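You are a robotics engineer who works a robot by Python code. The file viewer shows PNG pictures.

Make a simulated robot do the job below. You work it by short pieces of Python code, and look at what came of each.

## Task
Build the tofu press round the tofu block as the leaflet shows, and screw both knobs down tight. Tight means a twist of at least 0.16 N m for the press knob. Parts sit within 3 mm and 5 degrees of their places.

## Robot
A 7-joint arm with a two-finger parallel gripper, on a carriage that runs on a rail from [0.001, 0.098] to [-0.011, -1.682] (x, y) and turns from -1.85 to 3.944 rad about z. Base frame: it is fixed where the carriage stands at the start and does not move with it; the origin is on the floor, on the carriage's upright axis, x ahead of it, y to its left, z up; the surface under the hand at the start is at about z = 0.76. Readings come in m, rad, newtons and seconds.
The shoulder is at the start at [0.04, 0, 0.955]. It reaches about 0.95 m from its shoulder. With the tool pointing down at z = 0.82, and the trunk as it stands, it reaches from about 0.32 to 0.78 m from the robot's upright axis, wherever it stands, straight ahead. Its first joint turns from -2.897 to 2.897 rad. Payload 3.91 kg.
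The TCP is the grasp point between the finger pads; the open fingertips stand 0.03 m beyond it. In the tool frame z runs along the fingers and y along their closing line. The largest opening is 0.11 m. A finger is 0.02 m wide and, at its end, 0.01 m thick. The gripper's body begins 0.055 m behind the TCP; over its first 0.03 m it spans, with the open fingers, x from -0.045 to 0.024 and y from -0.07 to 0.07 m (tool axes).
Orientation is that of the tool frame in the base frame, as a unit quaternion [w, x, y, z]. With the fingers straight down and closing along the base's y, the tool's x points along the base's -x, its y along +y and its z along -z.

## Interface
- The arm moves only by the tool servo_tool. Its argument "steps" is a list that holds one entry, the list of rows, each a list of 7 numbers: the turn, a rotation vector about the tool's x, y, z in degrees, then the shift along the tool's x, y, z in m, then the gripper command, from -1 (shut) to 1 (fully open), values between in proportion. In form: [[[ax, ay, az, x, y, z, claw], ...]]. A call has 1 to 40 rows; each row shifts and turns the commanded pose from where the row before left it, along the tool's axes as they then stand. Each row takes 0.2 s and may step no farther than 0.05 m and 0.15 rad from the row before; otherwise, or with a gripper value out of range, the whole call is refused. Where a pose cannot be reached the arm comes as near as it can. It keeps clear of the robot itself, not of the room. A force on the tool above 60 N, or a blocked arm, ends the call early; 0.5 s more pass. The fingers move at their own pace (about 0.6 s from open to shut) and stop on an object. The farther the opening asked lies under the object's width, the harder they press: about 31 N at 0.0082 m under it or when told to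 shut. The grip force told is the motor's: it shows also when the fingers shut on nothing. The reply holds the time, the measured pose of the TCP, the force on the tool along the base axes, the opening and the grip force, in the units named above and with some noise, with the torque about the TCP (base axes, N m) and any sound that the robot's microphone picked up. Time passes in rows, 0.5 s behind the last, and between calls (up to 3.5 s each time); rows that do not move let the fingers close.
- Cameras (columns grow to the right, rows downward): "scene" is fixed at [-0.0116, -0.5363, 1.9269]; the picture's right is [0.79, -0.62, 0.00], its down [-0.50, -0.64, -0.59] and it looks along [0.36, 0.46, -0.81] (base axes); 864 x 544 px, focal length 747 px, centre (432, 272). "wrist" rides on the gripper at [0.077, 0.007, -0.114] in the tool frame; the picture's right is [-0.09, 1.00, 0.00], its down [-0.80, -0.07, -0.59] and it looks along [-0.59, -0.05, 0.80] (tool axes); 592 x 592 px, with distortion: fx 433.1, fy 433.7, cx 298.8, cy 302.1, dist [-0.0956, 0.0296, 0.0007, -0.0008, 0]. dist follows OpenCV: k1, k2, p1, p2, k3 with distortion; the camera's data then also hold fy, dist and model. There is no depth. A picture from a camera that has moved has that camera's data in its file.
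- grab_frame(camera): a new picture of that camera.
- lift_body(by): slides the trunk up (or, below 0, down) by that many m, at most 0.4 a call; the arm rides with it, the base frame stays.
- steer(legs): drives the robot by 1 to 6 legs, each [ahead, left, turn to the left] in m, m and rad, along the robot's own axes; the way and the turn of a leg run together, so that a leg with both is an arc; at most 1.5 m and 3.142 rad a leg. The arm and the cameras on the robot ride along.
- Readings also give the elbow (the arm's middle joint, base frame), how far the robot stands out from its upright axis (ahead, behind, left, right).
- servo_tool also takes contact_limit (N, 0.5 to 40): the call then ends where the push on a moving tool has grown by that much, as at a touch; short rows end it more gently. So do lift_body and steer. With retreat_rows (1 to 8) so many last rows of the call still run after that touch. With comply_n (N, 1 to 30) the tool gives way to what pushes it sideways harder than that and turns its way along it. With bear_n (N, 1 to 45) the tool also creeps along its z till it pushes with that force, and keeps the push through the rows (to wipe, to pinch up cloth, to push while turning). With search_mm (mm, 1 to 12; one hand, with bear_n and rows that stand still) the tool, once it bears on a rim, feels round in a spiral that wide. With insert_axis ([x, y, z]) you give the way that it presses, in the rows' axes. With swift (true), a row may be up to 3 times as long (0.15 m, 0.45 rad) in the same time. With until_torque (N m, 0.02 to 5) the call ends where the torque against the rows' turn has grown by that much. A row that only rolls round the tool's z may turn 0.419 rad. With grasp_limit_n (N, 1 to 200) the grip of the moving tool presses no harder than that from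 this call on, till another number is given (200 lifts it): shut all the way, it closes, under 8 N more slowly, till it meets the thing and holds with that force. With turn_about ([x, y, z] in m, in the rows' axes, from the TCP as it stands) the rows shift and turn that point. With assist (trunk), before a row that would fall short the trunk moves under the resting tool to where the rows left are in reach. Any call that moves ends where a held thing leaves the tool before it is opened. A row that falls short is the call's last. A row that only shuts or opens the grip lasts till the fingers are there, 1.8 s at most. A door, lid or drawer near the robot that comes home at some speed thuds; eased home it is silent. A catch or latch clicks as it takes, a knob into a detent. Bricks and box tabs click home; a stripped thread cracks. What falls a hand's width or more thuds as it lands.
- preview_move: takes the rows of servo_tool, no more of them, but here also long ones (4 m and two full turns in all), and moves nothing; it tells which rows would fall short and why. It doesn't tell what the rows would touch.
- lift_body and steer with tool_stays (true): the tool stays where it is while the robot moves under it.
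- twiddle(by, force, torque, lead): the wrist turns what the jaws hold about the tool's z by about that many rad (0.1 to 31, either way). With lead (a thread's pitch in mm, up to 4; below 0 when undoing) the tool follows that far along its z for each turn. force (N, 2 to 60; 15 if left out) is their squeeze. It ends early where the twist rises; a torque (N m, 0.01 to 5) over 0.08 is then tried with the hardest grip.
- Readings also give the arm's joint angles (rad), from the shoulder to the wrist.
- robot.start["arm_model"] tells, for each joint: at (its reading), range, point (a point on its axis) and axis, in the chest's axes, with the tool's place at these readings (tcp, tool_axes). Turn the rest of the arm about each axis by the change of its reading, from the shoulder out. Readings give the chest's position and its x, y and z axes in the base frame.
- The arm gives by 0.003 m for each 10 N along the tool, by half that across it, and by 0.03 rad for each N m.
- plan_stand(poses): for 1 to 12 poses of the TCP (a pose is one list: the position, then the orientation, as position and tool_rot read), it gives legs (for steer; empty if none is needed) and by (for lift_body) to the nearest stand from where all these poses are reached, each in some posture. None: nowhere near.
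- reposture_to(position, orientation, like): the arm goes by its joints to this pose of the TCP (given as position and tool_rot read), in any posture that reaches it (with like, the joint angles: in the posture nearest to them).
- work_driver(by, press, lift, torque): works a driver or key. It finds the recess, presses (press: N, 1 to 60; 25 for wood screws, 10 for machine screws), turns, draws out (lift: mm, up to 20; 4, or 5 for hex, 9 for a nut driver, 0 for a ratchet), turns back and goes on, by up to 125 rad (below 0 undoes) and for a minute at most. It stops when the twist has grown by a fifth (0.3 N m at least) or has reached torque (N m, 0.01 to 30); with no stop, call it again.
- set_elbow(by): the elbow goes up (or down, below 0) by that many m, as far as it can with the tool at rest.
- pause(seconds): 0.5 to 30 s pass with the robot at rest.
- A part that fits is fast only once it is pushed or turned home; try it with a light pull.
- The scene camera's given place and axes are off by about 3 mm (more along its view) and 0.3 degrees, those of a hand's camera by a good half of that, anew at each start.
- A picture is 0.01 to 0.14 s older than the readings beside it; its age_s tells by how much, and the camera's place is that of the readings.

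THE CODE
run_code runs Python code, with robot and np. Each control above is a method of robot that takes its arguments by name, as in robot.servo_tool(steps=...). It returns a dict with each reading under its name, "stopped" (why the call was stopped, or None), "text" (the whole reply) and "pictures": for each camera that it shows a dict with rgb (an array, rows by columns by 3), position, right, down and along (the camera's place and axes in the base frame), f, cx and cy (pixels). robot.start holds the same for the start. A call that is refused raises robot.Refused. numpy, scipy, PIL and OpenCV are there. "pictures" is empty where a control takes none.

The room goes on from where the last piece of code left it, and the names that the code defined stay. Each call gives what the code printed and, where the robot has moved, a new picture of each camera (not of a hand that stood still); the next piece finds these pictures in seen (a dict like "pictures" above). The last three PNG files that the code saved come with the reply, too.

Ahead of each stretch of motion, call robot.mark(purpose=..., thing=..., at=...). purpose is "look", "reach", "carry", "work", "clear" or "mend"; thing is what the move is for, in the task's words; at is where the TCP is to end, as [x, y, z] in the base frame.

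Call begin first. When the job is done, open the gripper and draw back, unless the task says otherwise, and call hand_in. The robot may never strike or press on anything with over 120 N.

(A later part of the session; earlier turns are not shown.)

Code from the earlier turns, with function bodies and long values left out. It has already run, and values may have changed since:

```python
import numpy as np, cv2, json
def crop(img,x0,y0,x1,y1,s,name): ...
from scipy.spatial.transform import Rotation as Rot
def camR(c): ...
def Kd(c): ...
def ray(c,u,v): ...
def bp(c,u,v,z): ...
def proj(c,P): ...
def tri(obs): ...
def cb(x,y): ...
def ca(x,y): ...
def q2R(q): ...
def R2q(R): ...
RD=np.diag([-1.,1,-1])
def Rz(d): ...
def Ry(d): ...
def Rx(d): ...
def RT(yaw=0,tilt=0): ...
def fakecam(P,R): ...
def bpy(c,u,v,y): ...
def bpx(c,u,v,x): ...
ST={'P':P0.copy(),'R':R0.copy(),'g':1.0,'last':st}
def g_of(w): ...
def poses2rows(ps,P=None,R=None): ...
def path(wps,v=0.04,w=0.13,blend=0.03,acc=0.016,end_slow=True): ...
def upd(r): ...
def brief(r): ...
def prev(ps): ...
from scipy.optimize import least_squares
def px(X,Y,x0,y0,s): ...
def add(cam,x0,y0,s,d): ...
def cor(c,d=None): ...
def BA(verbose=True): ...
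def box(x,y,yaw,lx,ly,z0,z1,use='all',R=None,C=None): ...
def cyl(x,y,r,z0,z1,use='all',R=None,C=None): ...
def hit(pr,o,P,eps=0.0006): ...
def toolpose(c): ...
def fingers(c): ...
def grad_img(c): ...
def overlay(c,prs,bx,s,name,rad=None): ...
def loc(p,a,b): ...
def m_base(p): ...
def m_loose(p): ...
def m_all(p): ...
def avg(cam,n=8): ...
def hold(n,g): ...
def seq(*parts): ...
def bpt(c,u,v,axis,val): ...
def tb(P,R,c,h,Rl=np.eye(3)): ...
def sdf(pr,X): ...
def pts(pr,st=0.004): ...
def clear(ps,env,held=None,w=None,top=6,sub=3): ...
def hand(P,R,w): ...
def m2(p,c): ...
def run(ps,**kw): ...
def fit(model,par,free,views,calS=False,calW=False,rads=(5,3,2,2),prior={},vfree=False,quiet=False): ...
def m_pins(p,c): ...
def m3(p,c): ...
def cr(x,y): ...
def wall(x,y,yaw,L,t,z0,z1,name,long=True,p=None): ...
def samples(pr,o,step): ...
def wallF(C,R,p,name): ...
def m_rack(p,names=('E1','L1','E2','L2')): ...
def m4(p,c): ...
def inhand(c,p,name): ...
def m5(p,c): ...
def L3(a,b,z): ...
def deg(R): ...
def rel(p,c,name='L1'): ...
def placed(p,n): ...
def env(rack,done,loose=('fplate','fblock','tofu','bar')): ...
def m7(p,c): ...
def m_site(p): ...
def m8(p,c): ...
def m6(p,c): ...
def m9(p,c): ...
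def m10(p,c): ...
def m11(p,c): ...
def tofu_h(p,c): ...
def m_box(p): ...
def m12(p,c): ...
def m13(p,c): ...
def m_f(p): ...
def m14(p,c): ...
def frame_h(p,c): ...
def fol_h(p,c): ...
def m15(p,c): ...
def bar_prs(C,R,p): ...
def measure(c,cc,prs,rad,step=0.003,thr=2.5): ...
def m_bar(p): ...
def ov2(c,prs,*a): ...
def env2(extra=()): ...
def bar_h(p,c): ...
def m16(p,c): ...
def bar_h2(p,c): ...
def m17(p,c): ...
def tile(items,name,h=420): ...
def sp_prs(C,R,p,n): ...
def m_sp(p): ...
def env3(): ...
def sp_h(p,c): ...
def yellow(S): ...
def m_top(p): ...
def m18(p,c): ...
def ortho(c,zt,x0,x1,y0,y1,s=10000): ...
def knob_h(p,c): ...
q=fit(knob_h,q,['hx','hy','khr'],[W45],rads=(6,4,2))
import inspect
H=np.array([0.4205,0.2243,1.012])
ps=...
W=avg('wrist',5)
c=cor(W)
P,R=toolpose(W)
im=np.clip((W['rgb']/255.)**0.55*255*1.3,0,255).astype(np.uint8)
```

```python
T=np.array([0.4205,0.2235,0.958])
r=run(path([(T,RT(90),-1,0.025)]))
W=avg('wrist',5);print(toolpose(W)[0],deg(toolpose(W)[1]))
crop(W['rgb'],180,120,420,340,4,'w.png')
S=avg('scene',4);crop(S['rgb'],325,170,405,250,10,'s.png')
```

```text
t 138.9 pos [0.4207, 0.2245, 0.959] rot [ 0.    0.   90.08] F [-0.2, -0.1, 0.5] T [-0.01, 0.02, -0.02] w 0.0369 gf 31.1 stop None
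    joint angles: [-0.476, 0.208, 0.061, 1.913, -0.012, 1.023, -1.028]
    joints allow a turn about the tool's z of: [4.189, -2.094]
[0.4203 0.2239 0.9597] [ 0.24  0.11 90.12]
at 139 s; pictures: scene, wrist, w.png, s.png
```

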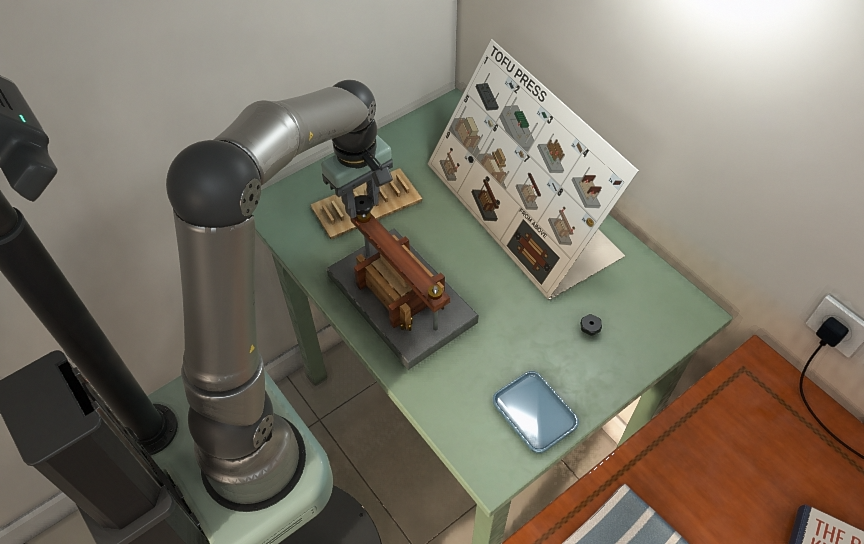

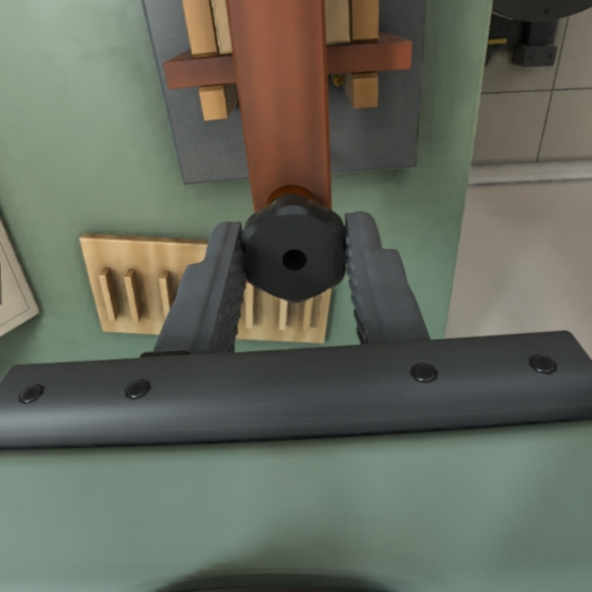

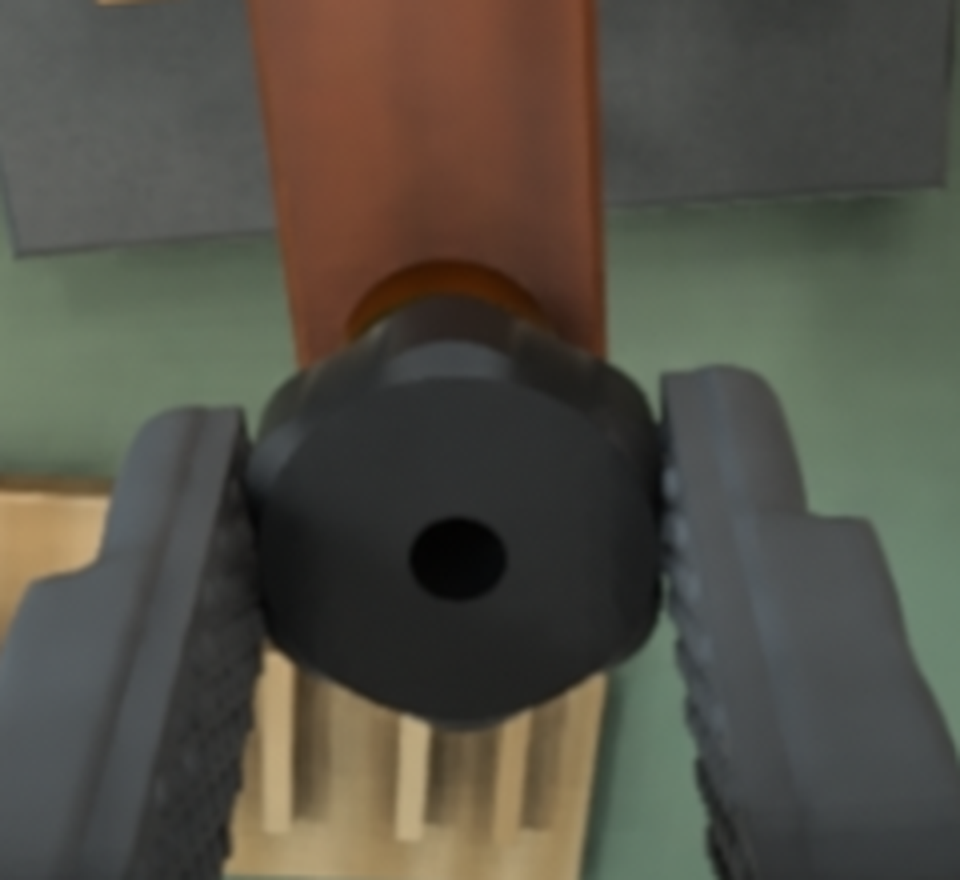

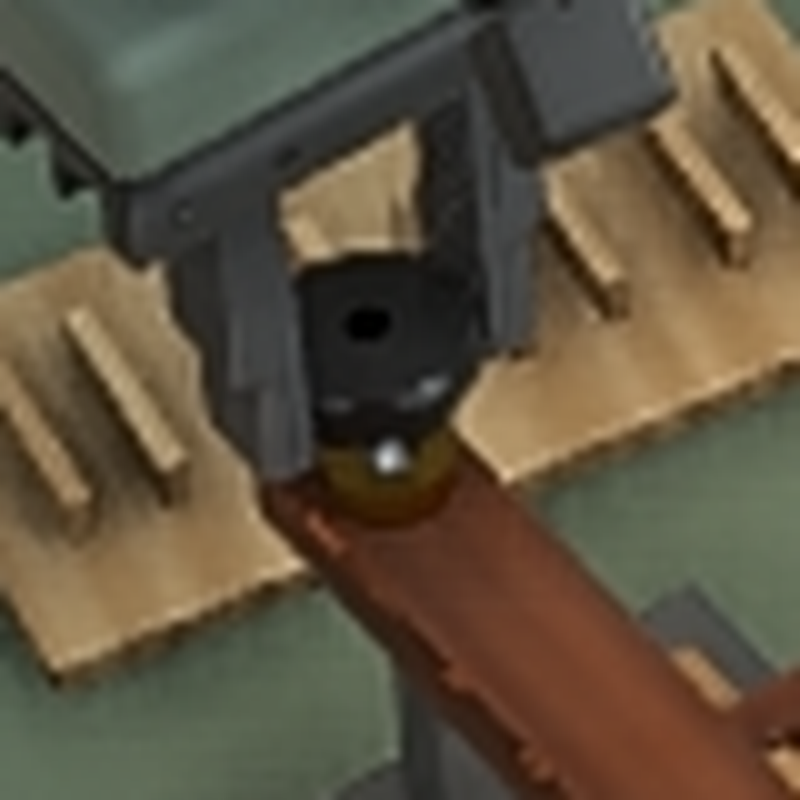

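```python
c=cor(W);P,R=toolpose(W)
pts_=[(348,325),(360,298),(385,274),(420,261),(450,259),(480,264),(515,283),(540,308)]
B=np.array([bp(c,*px(x,y,180,120,4),0.9005) for x,y in pts_])
f=least_squares(lambda p:np.hypot(B[:,0]-p[0],B[:,1]-p[1])-0.0118,[.42,.223]);print('washer now',f.x,f.fun.round(4))
print('hole',P+R@[0.0008,-0.0001,0.036])
print('bar edges',bp(c,*px(293,340,180,120,4),0.9005),bp(c,*px(597,340,180,120,4),0.9005))
```

```text
washer now [0.4218 0.2232] [-0.0004  0.      0.0002  0.0001  0.     -0.     -0.0002 -0.0001]
hole [0.4203 0.2231 0.9237]
bar edges [0.438  0.219  0.9005] [0.4057 0.2218 0.9005]
at 139 s; pictures: none, as the robot has not moved
```

```python
ps=[(np.array([0.4209,0.2235,z]),RT(90),-1) for z in (0.956,0.954,0.9525,0.951,0.9495,0.948,0.9465)]
r=run(ps,contact_limit=3)
print(ST['P'])
W=avg('wrist',5);print(toolpose(W)[0],deg(toolpose(W)[1]))
crop(W['rgb'],180,120,420,340,4,'w.png')
S=avg('scene',4);crop(S['rgb'],325,170,405,250,10,'s.png')
```

```text
t 140.4 pos [0.4214, 0.2249, 0.9531] rot [ 0.    0.   90.08] F [0.1, 0.6, -0.4] T [0.0, -0.02, -0.01] w 0.0369 gf 30.8 stop stopped in row 5: the force on the tool changed by as much as was asked; the commanded pose now lies on the row's line, as far along as the tool got
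    joint angles: [-0.476, 0.216, 0.063, 1.918, -0.014, 1.009, -1.028]
    joints allow a turn about the tool's z of: [4.189, -2.094]
    stopped in row 5: the force on the tool changed by as much as was asked; the commanded pose now lies on the row's line, as far along as the tool got
[0.4209 0.2235 0.9531]
[0.4196 0.2247 0.9558] [ 0.23 -0.03 90.17]
at 140 s; pictures: scene, wrist, w.png, s.png
```

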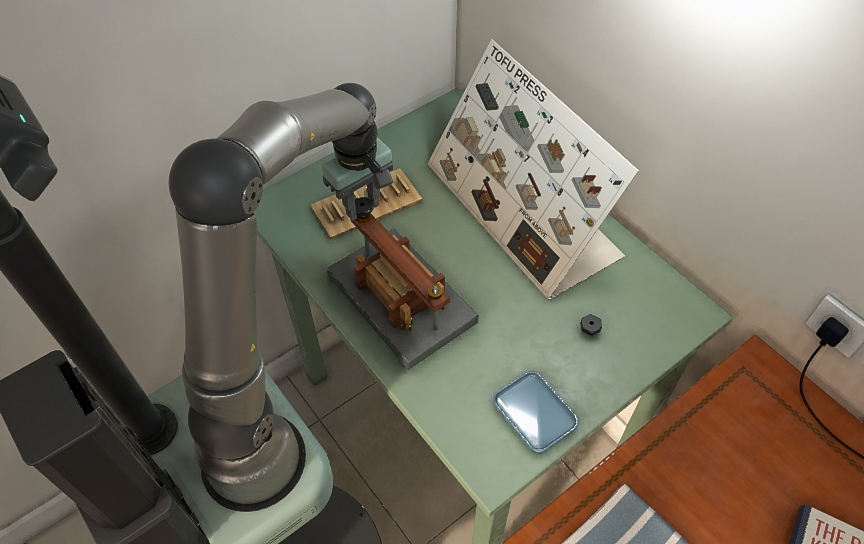

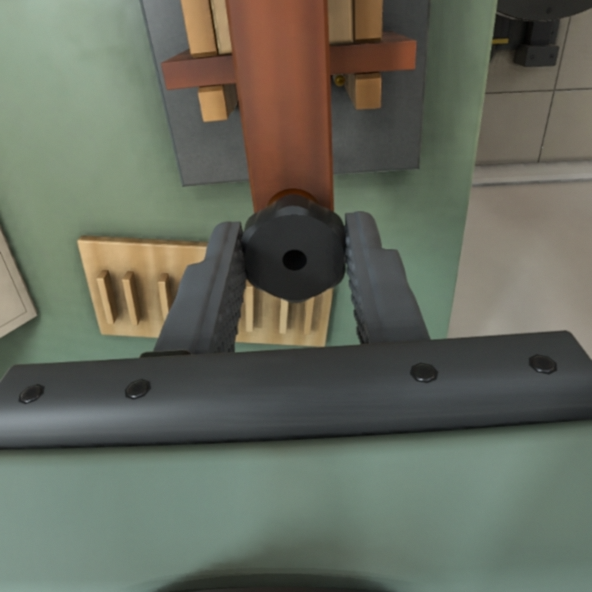

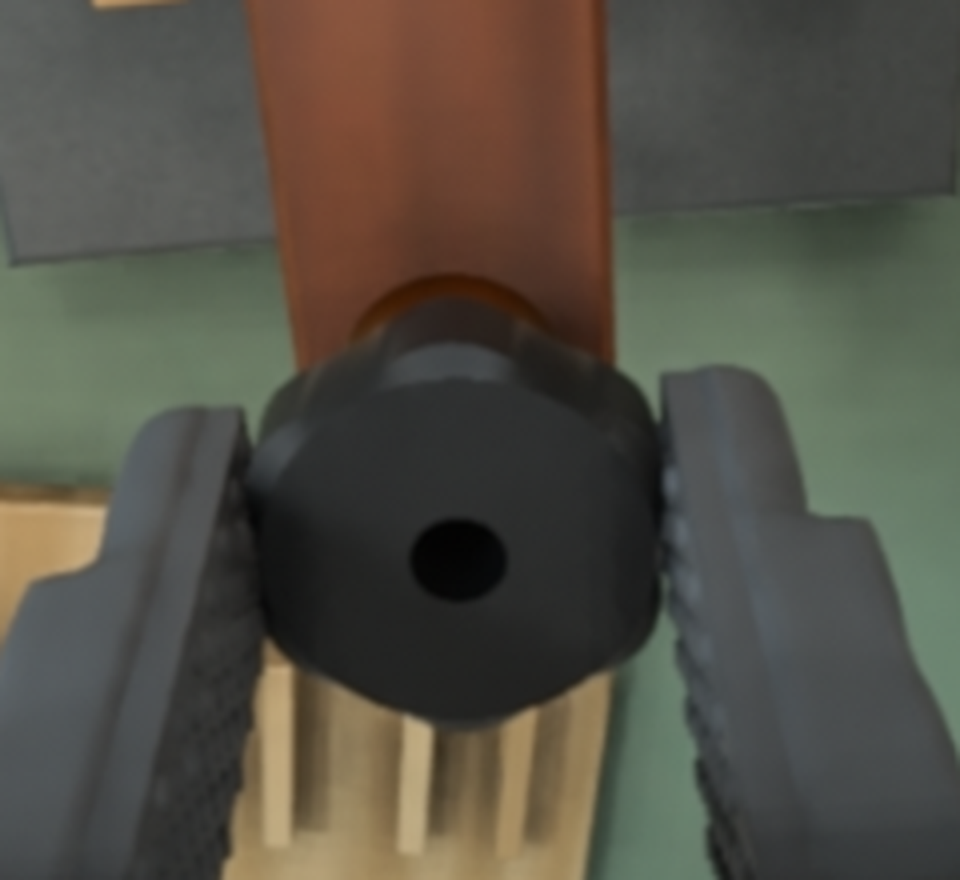

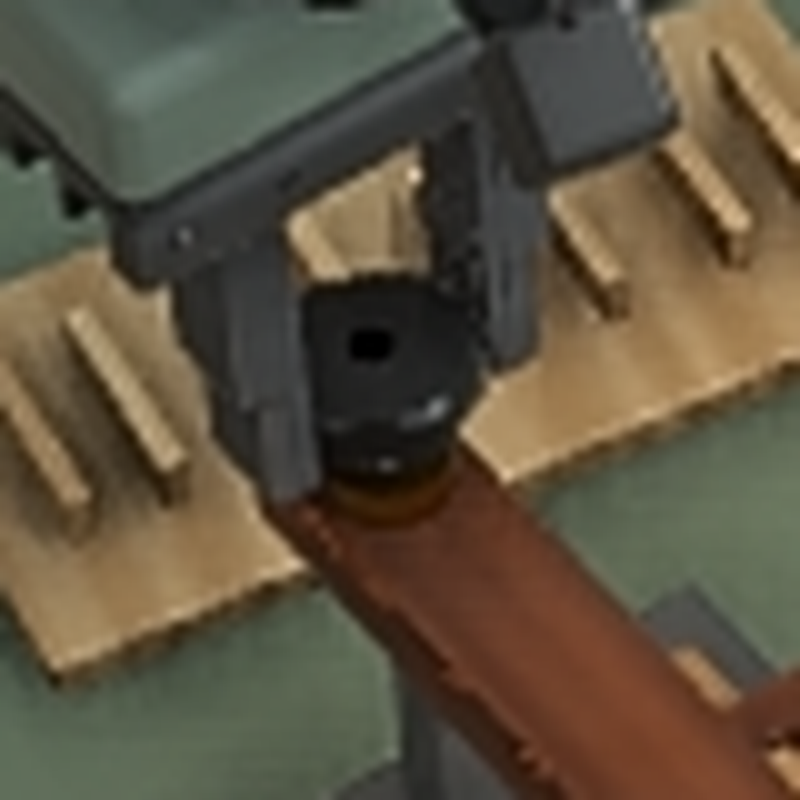

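```python
robot.mark(purpose='work',thing='first knob',at=[0.421,0.224,0.952])
def turnrows(total,g=-1,vmax=0.33,acc=0.11):
    n=1
    while True:
        v=np.minimum(np.minimum(np.arange(1,n+1),np.arange(n,0,-1))*acc,vmax)
        if v.sum()>=abs(total): break
        n+=1
    v*=total/v.sum();return [[0,0,float(np.degrees(a)),0,0,0,g] for a in v]
W0=W
rows=[[0,0,0,0,0,0,-1]]*2+turnrows(3.95)
r=robot.servo_tool(steps=[rows],bear_n=4,turn_about=[0.0006,0,0.036],until_torque=0.12);upd(r);brief(r)
W=avg('wrist',5);print(toolpose(W)[0],deg(toolpose(W)[1]))
crop(W['rgb'],180,120,420,340,4,'w.png')
S=avg('scene',4);crop(S['rgb'],325,170,405,250,10,'s.png')
```

```text
t 144.0 pos [0.4213, 0.2252, 0.9537] rot [   0.29   -0.   -136.21] F [0.5, 6.2, 4.2] T [0.09, -0.12, 0.01] w 0.0369 gf 31.3 stop None
    joint angles: [-0.874, 0.23, -0.393, 1.922, 0.106, 1.007, 2.813]
    joints allow a turn about the tool's z of: [0.175, -6.109]
[0.4212 0.2238 0.954 ] [   0.12    0.03 -136.25]
at 144 s; pictures: scene, wrist, w.png, s.png
```

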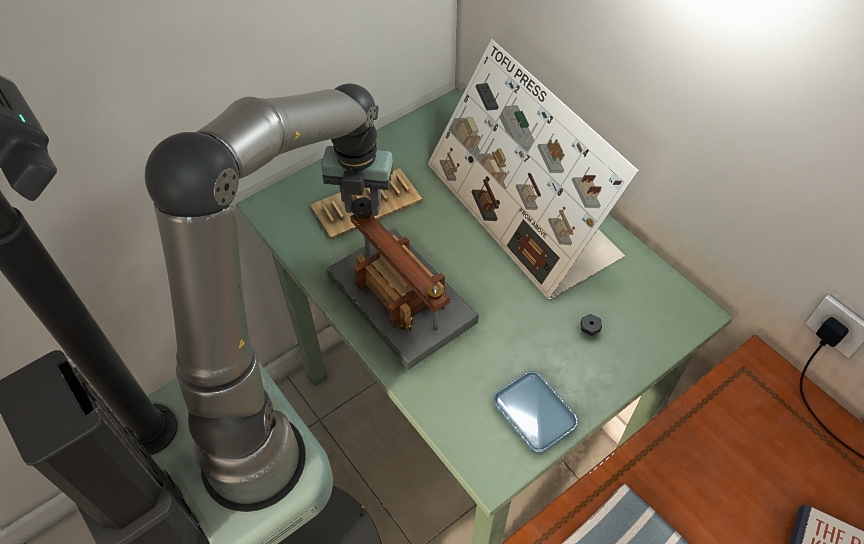

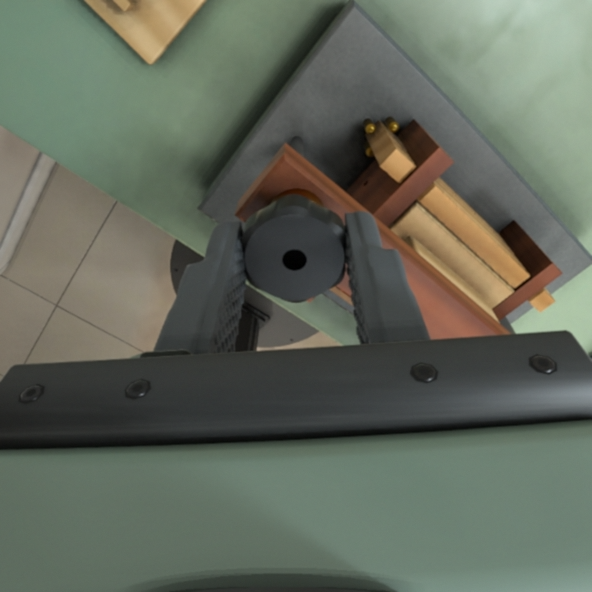

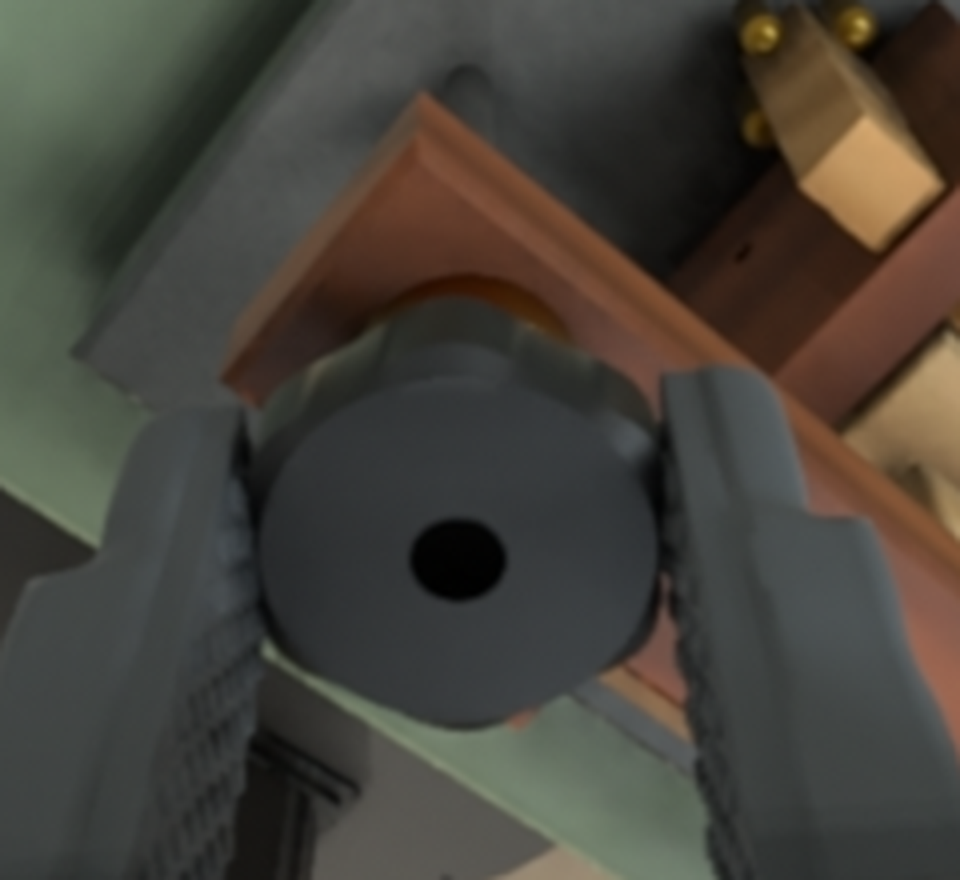

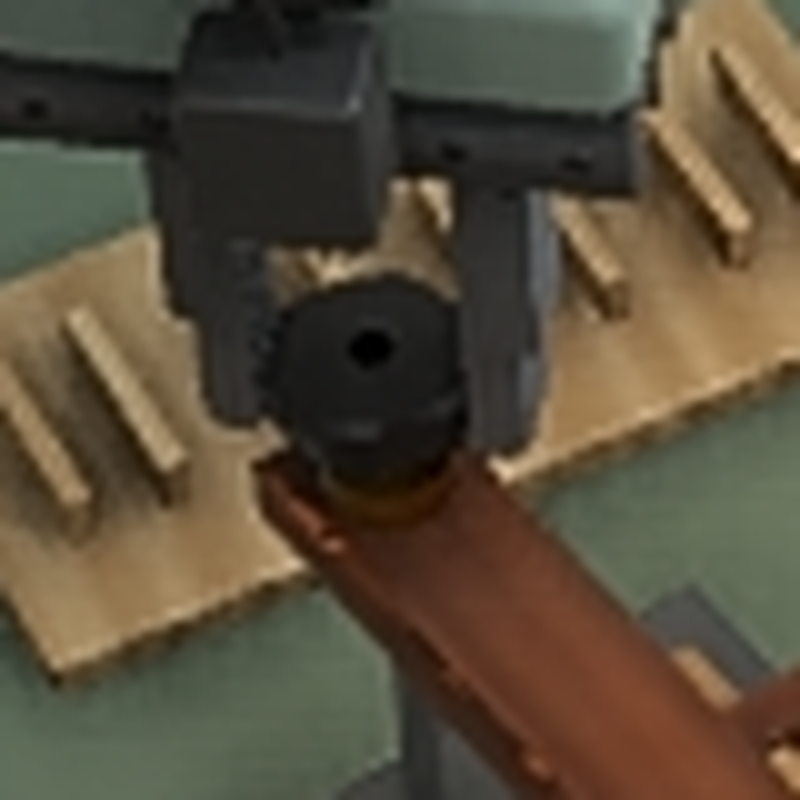

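```python
ST['R']=RT(90-np.degrees(3.95));ST['P']=np.array([0.4205,0.2225,0.9515])
ps=[(np.array([0.4206,0.2232,0.9530]),ST['R'],-1),(np.array([0.4207,0.2235,0.9545]),ST['R'],-1)];ps+=[ps[-1]]*3
r=run(ps)
```

```text
t 145.0 pos [0.4213, 0.2252, 0.9537] rot [   0.29    0.15 -136.57] F [1.7, 2.4, -2.4] T [-0.03, -0.07, 0.06] w 0.0369 gf 30.5 stop None
    mean force: [1.53, 3.27, -3.04]
    joint angles: [-0.876, 0.229, -0.393, 1.923, 0.105, 1.004, 2.819]
    joints allow a turn about the tool's z of: [0.175, -6.109]
at 145 s; pictures: scene, wrist
```

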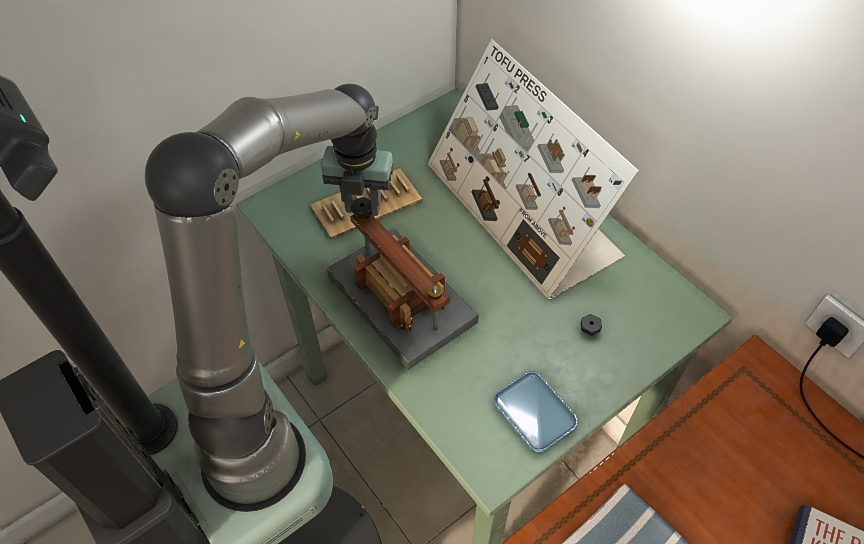

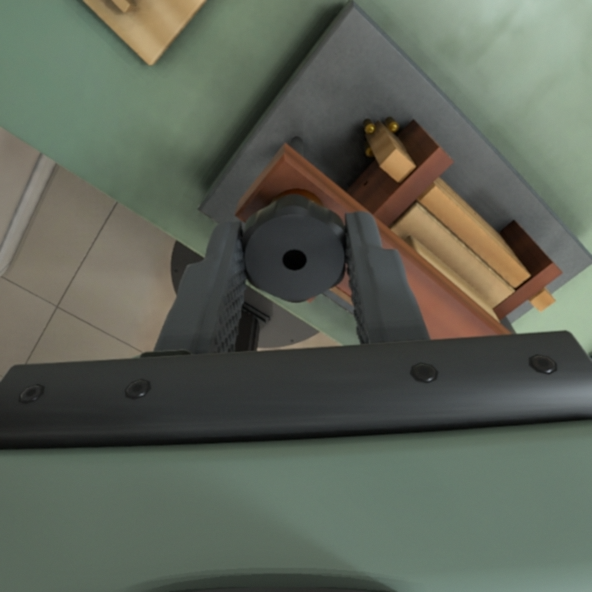

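```python
robot.mark(purpose='work',thing='first knob',at=[0.421,0.2245,0.947])
r=run([(np.array([0.4211,0.2243,0.9530]),ST['R'],-1)])
r=robot.twiddle(by=25,force=15,torque=0.05,lead=1.25);upd(r);brief(r)
W=avg('wrist',5);print(toolpose(W)[0],deg(toolpose(W)[1]))
crop(W['rgb'],180,120,420,340,4,'w.png')
S=avg('scene',4);crop(S['rgb'],325,170,405,250,10,'s.png')
```

```text
t 145.4 pos [0.4213, 0.2252, 0.9537] rot [   0.15    0.15 -136.57] F [-1.3, 0.5, 0.8] T [-0.01, -0.02, 0.01] w 0.0369 gf 31.0 stop None
    joint angles: [-0.876, 0.23, -0.393, 1.922, 0.105, 1.005, 2.817]
    joints allow a turn about the tool's z of: [0.175, -6.109]
t 207.8 pos [0.4207, 0.2258, 0.9484] rot [  -0.85    0.28 -126.77] F [-0.2, -0.7, -0.5] T [-0.04, -0.01, -0.01] w 0.0572 gf 0.1 stop None
    mean force: [-0.17, 0.25, -0.11]
    joint angles: [-0.681, 0.229, -0.173, 1.918, 0.052, 1.009, 2.697]
    fingers rolled: 15.533
    strokes: 6
[0.4226 0.2241 0.95  ] [  -0.8     0.15 -126.8 ]
at 208 s; pictures: scene, wrist, w.png, s.png
```

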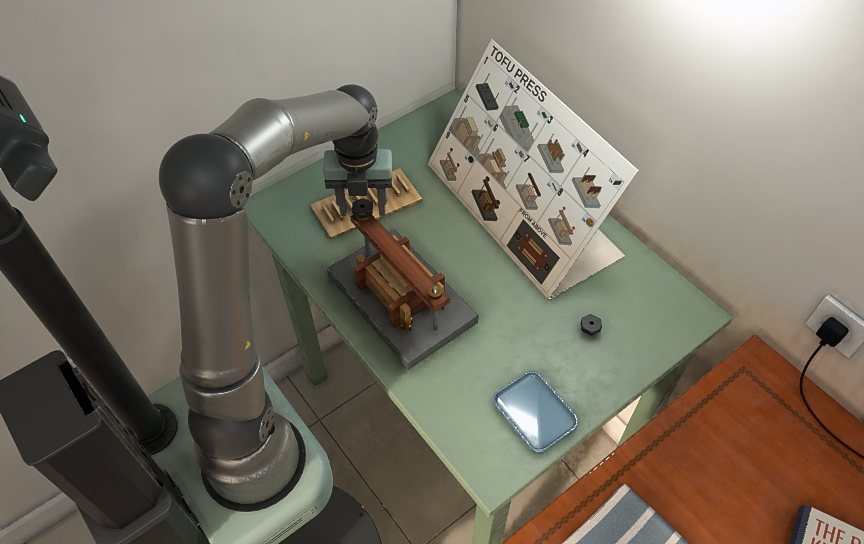

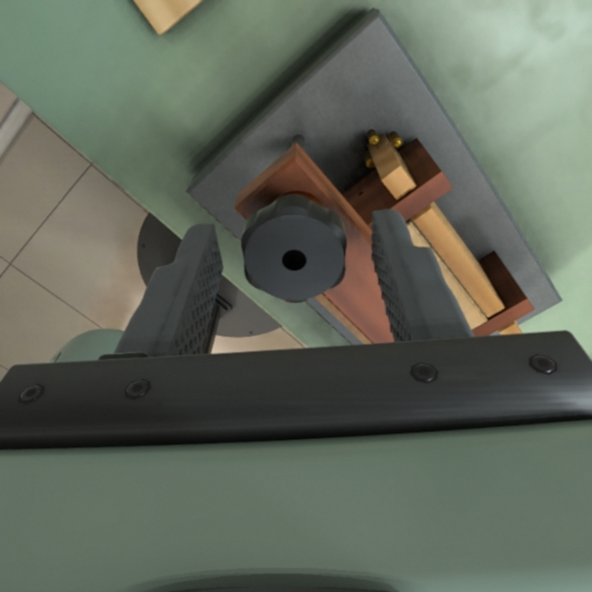

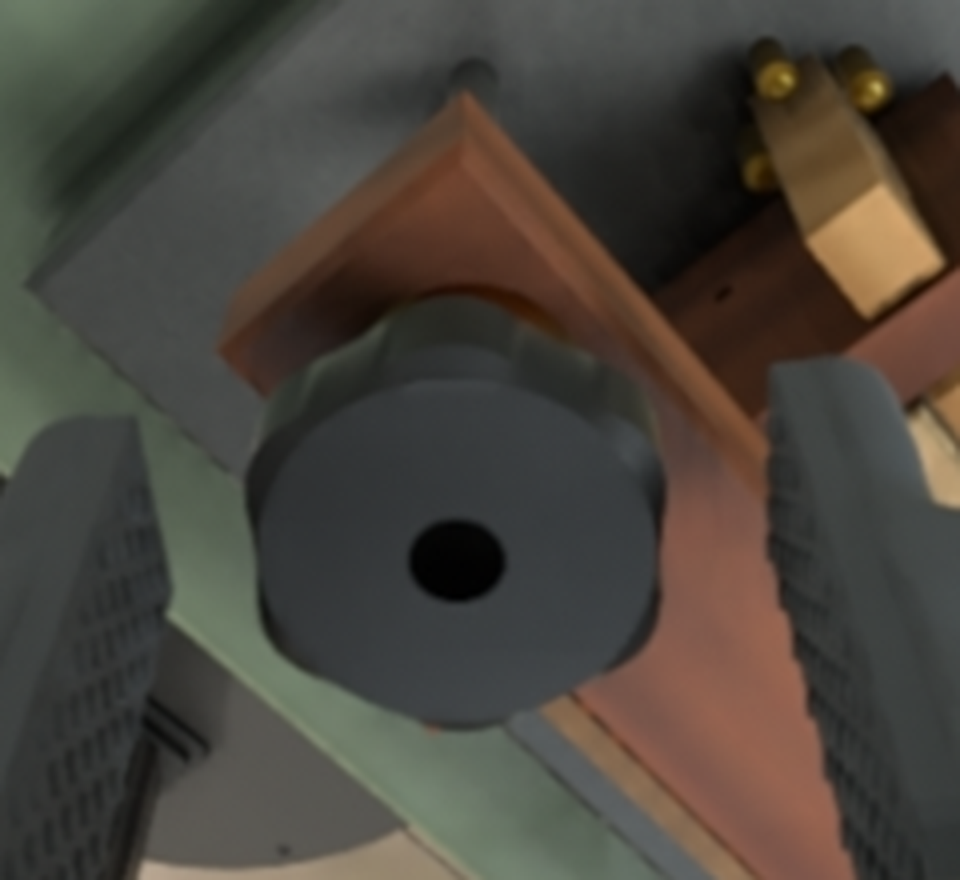

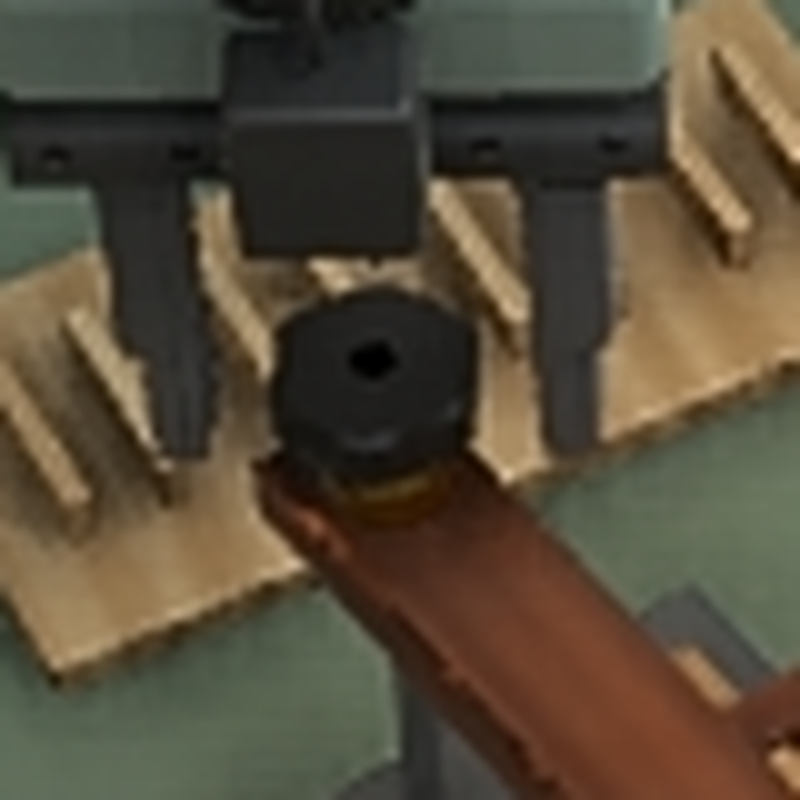

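```python
print(r['text'])
Wa=avg('wrist',12);P,R=toolpose(Wa);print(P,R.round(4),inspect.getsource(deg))
print(q2R(r['tool_rot']).round(4))
S1=avg('scene',8)
def darkc(S,u,v,rad=3):
    g=S['rgb'].astype(float).mean(2);x0,y0=int(round(u))-rad,int(round(v))-rad;a=g[y0:y0+2*rad+1,x0:x0+2*rad+1];w=np.clip(np.percentile(a,55)-a,0,None)**1.0
    yy,xx=np.mgrid[:a.shape[0],:a.shape[1]];return x0+(w*xx).sum()/w.sum(),y0+(w*yy).sum()/w.sum()
uv=darkc(S1,*px(372,359,325,170,10));print(uv)
for z in(0.926,0.928,0.930,0.932,0.934,0.936):print(z,proj(cor(S1),[[0.4208,0.223,z]]))
c=cor(Wa)
print('bar corner',bp(c,*px(463,147,180,120,4),0.9005),bp(c,*px(221,350,180,120,4),0.9005))
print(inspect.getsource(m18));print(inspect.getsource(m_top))
```

```text
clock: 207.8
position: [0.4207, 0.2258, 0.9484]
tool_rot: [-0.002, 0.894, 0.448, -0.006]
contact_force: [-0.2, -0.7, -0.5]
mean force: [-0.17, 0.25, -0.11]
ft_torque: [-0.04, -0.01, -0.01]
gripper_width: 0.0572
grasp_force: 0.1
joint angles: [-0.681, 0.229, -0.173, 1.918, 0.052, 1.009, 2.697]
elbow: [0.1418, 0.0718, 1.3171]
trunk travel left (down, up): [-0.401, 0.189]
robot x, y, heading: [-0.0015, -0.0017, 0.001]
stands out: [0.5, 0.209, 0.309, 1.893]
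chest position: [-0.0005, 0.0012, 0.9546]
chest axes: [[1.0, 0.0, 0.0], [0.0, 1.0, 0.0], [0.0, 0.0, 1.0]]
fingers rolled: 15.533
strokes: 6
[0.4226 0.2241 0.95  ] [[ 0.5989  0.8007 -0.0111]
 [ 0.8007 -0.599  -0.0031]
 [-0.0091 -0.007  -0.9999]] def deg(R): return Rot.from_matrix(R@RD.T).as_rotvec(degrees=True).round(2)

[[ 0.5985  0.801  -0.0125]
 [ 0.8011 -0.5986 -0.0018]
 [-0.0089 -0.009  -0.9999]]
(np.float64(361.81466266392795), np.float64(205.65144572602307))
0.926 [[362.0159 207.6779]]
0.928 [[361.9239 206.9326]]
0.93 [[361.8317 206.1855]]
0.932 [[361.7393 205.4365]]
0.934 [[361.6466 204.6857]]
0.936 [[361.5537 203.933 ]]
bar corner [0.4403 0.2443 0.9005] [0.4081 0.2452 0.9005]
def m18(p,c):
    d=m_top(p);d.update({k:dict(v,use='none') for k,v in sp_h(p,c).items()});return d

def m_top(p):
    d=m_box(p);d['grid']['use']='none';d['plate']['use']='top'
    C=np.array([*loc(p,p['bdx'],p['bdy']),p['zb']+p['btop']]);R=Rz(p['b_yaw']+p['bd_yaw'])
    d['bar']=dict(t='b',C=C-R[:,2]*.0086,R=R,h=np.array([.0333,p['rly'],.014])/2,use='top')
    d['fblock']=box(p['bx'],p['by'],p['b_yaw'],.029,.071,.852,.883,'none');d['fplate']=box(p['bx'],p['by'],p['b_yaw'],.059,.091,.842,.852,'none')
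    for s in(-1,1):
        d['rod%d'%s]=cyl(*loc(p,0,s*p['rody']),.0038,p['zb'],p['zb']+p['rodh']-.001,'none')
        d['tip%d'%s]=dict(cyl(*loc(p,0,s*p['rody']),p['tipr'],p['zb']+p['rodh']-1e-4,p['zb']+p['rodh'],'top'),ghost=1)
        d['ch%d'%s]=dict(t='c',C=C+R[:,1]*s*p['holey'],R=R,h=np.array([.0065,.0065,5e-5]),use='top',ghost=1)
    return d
at 208 s; pictures: none, as the robot has not moved
```

```python
def apply_rows(rows):
    P,R=ST['P'].copy(),ST['R'].copy()
    for w in rows:
        P=P+R@np.array(w[3:6]);R=R@Rot.from_rotvec(w[:3],degrees=True).as_matrix()
    return P,R
def yaw_of(R):
    M=R@RD.T;return np.degrees(np.arctan2(M[1,0],M[0,0]))
def back(a,Pt=None,w=0.048,openrow=True):
    g=g_of(w);rows=turnrows(-a,g,0.41,0.135)
    if Pt is not None:
        Rt=RT(yaw_of(ST['R'])-rows[0][2]);rows[0]=poses2rows([(np.array(Pt,float),Rt,g)])[0]
    if openrow: rows=[[0,0,0,0,0,0,g]]+rows
    P,R=apply_rows(rows);r=robot.servo_tool(steps=[rows]);upd(r);ST['P'],ST['R'],ST['g']=P,R,g;sbrief(r);return r
def fwd(a,tq=0.1,vmax=0.41,acc=0.135,lead=1.25):
    rows=turnrows(a,-1,vmax,acc);dz=a/(2*np.pi)*lead/1000;rows[0][5]=dz/2;rows[-1][5]=dz/2
    rows=[[0,0,0,0,0,0,-1]]+rows
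    P,R=apply_rows(rows);r=robot.servo_tool(steps=[rows],until_torque=tq);upd(r);ST['g']=-1
    if r['stopped']: ST['P']=(ST['P']+P)/2;ST['R']=RT(yaw_of(ST['Rm']))
    else: ST['P'],ST['R']=P,R
    sbrief(r);return r
def sbrief(r):
    R=q2R(r['tool_rot']);print('t',r['clock'],r['position'],'yaw %.1f'%yaw_of(R),'z',R[:2,2].round(3),'F',r['contact_force'],'T',r['ft_torque'],'w',r['gripper_width'],r.get("joints allow a turn about the tool's z of"),r['stopped'],[ (k,v) for k,v in r.items() if 'sound' in k or 'heard' in k])
ST['R']=R.copy();ST['P']=np.array([0.4213,0.2243,0.9491]);ST['g']=g_of(0.057)
robot.mark(purpose='work',thing='first knob',at=[0.421,0.2245,0.9455])
r=back(5.236,Pt=[0.4211,0.2243,0.9488],openrow=False)
r=fwd(5.236);print(r['text'])
S2=avg('scene',6);print(darkc(S2,362,206))
W=avg('wrist',3);crop(W['rgb'],180,120,420,340,4,'w.png')
```

```text
t 211.2 [0.4209, 0.2258, 0.9484] yaw 172.9 z [-0.002  0.   ] F [0.2, 1.0, -0.3] T [0.0, 0.0, -0.04] w 0.0483 [5.585, -0.698] None []
t 215.0 [0.4216, 0.2246, 0.9479] yaw -127.0 z [ 0.003 -0.001] F [0.4, 0.5, -0.3] T [-0.05, -0.03, 0.08] w 0.0362 [0.349, -5.934] None []
clock: 215.0
position: [0.4216, 0.2246, 0.9479]
tool_rot: [0.001, 0.895, 0.446, 0.001]
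contact_force: [0.4, 0.5, -0.3]
ft_torque: [-0.05, -0.03, 0.08]
gripper_width: 0.0362
grasp_force: 31.0
joint angles: [-0.668, 0.225, -0.154, 1.925, 0.04, 0.993, 2.712]
elbow: [0.1417, 0.07, 1.3158]
joints allow a turn about the tool's z of: [0.349, -5.934]
trunk travel left (down, up): [-0.401, 0.189]
robot x, y, heading: [-0.0015, -0.0017, 0.001]
stands out: [0.499, 0.209, 0.309, 1.893]
chest position: [-0.0005, 0.0012, 0.9546]
chest axes: [[1.0, 0.0, 0.0], [0.0, 1.0, 0.0], [0.0, 0.0, 1.0]]
(np.float64(361.80875748502996), np.float64(205.998877245509))
at 215 s; pictures: scene, wrist, w.png
```

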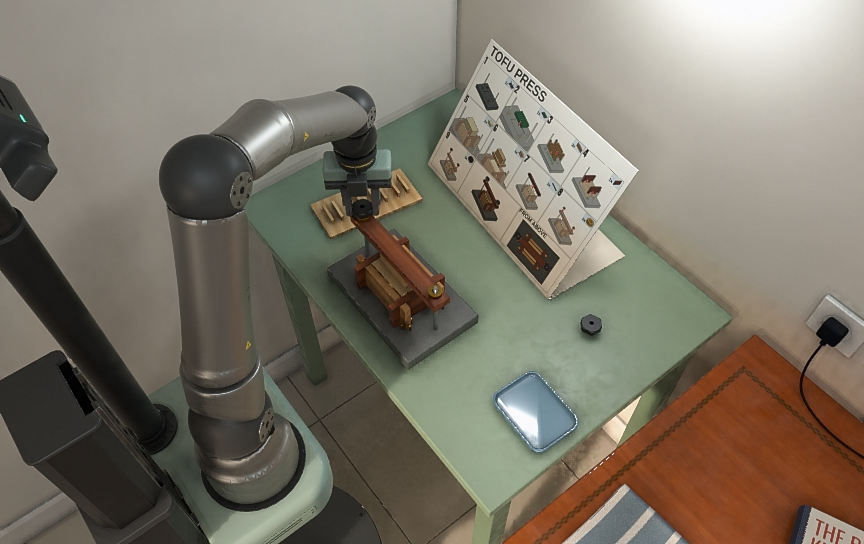

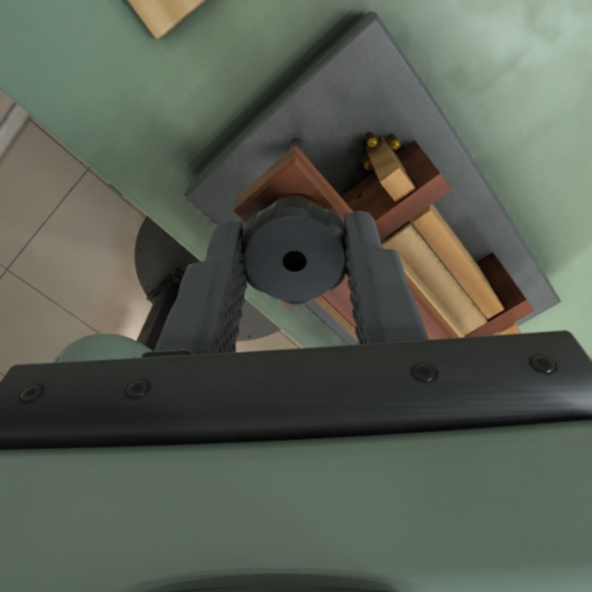

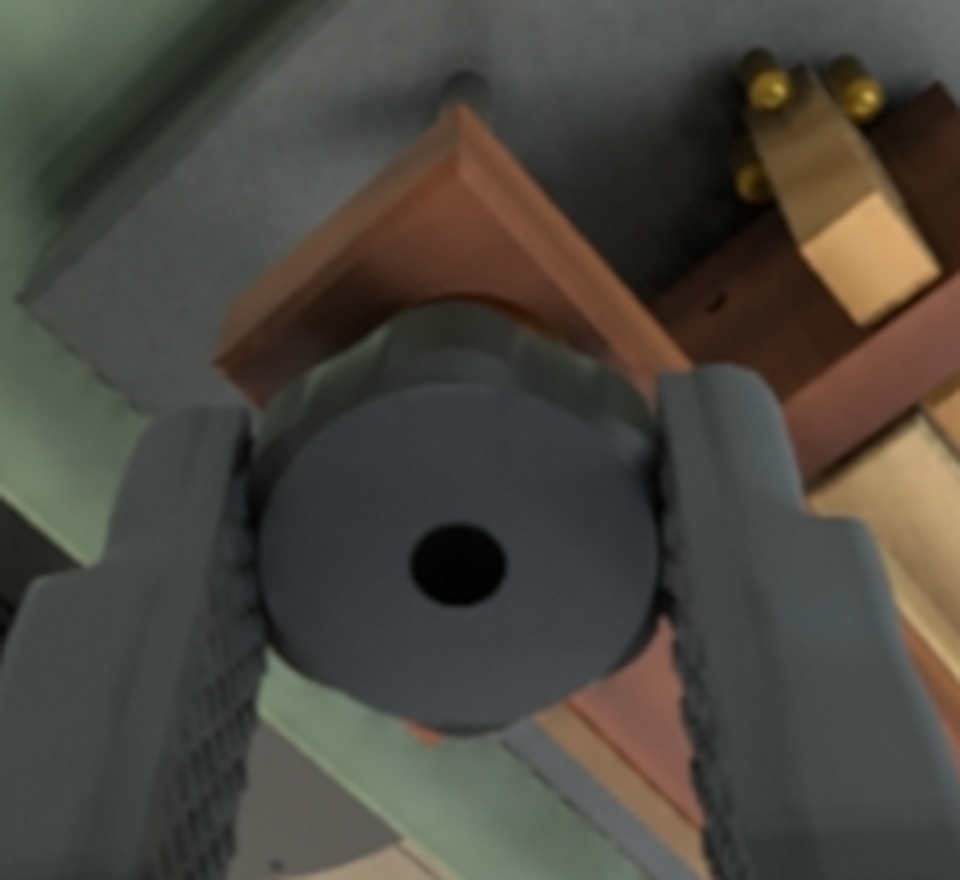

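```python
def shift(Sa,Sb,bx):
    x0,y0,x1,y1=bx;A=Sa['rgb'].astype(np.float32);B=Sb['rgb'].astype(np.float32)
    from scipy.ndimage import map_coordinates,gaussian_filter
    A=gaussian_filter(A[y0-6:y1+6,x0-6:x1+6],(.7,.7,0));B=gaussian_filter(B[y0-6:y1+6,x0-6:x1+6],(.7,.7,0))
    yy,xx=np.mgrid[6:6+y1-y0,6:6+x1-x0]
    f=lambda p:np.concatenate([(map_coordinates(B[...,k],[yy+p[1],xx+p[0]],order=3)*p[2]-A[6:-6,6:-6,k]).ravel() for k in range(3)])
    return least_squares(f,[0.01,0.01,1.],diff_step=None,x_scale=[1,1,.1],jac='3-point').x.round(2)
def shift(Sa,Sb,bx):
    x0,y0,x1,y1=bx
    from scipy.ndimage import map_coordinates,gaussian_filter
    A=gaussian_filter(Sa['rgb'].astype(float)[y0-6:y1+6,x0-6:x1+6],(.7,.7,0));B=gaussian_filter(Sb['rgb'].astype(float)[y0-6:y1+6,x0-6:x1+6],(.7,.7,0))
    yy,xx=np.mgrid[6:6+y1-y0,6:6+x1-x0]
    f=lambda p:np.concatenate([(map_coordinates(B[...,k],[yy+p[1],xx+p[0]],order=3)*p[2]-A[6:-6,6:-6,k]).ravel() for k in range(3)])
    return least_squares(f,[0.,0.,1.],x_scale=[1,1,.1]).x.round(2)
NEAR=(424,296,448,311)
print(shift(S1,S2,NEAR))
for i in range(2):
    back(5.236);r=fwd(5.236,tq=0.15)
    S3=avg('scene',6);print(darkc(S3,362,207),shift(S1,S3,NEAR))
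    if r['stopped']: break
crop(S3['rgb'],330,180,470,340,6,'s.png')
W=avg('wrist',3);crop(W['rgb'],180,120,420,340,4,'w.png')
```

```text
[-0. -0.  1.]
t 218.8 [0.4217, 0.2248, 0.9481] yaw 173.3 z [-0.004  0.   ] F [0.6, 0.1, 0.2] T [0.03, 0.0, 0.02] w 0.0481 [5.585, -0.698] None []
t 220.2 [0.4219, 0.2259, 0.9468] yaw 166.4 z [-0.004  0.   ] F [-0.3, 0.9, 0.0] T [0.0, 0.0, -0.2] w 0.0346 [5.411, -1.571] stopped in row 3: the torque grew by the amount asked; the commanded pose is now the measured one []
(np.float64(359.93220338983053), np.float64(206.82310814036762)) [-0.02 -0.01  1.  ]
at 220 s; pictures: scene, wrist, s.png, w.png
```

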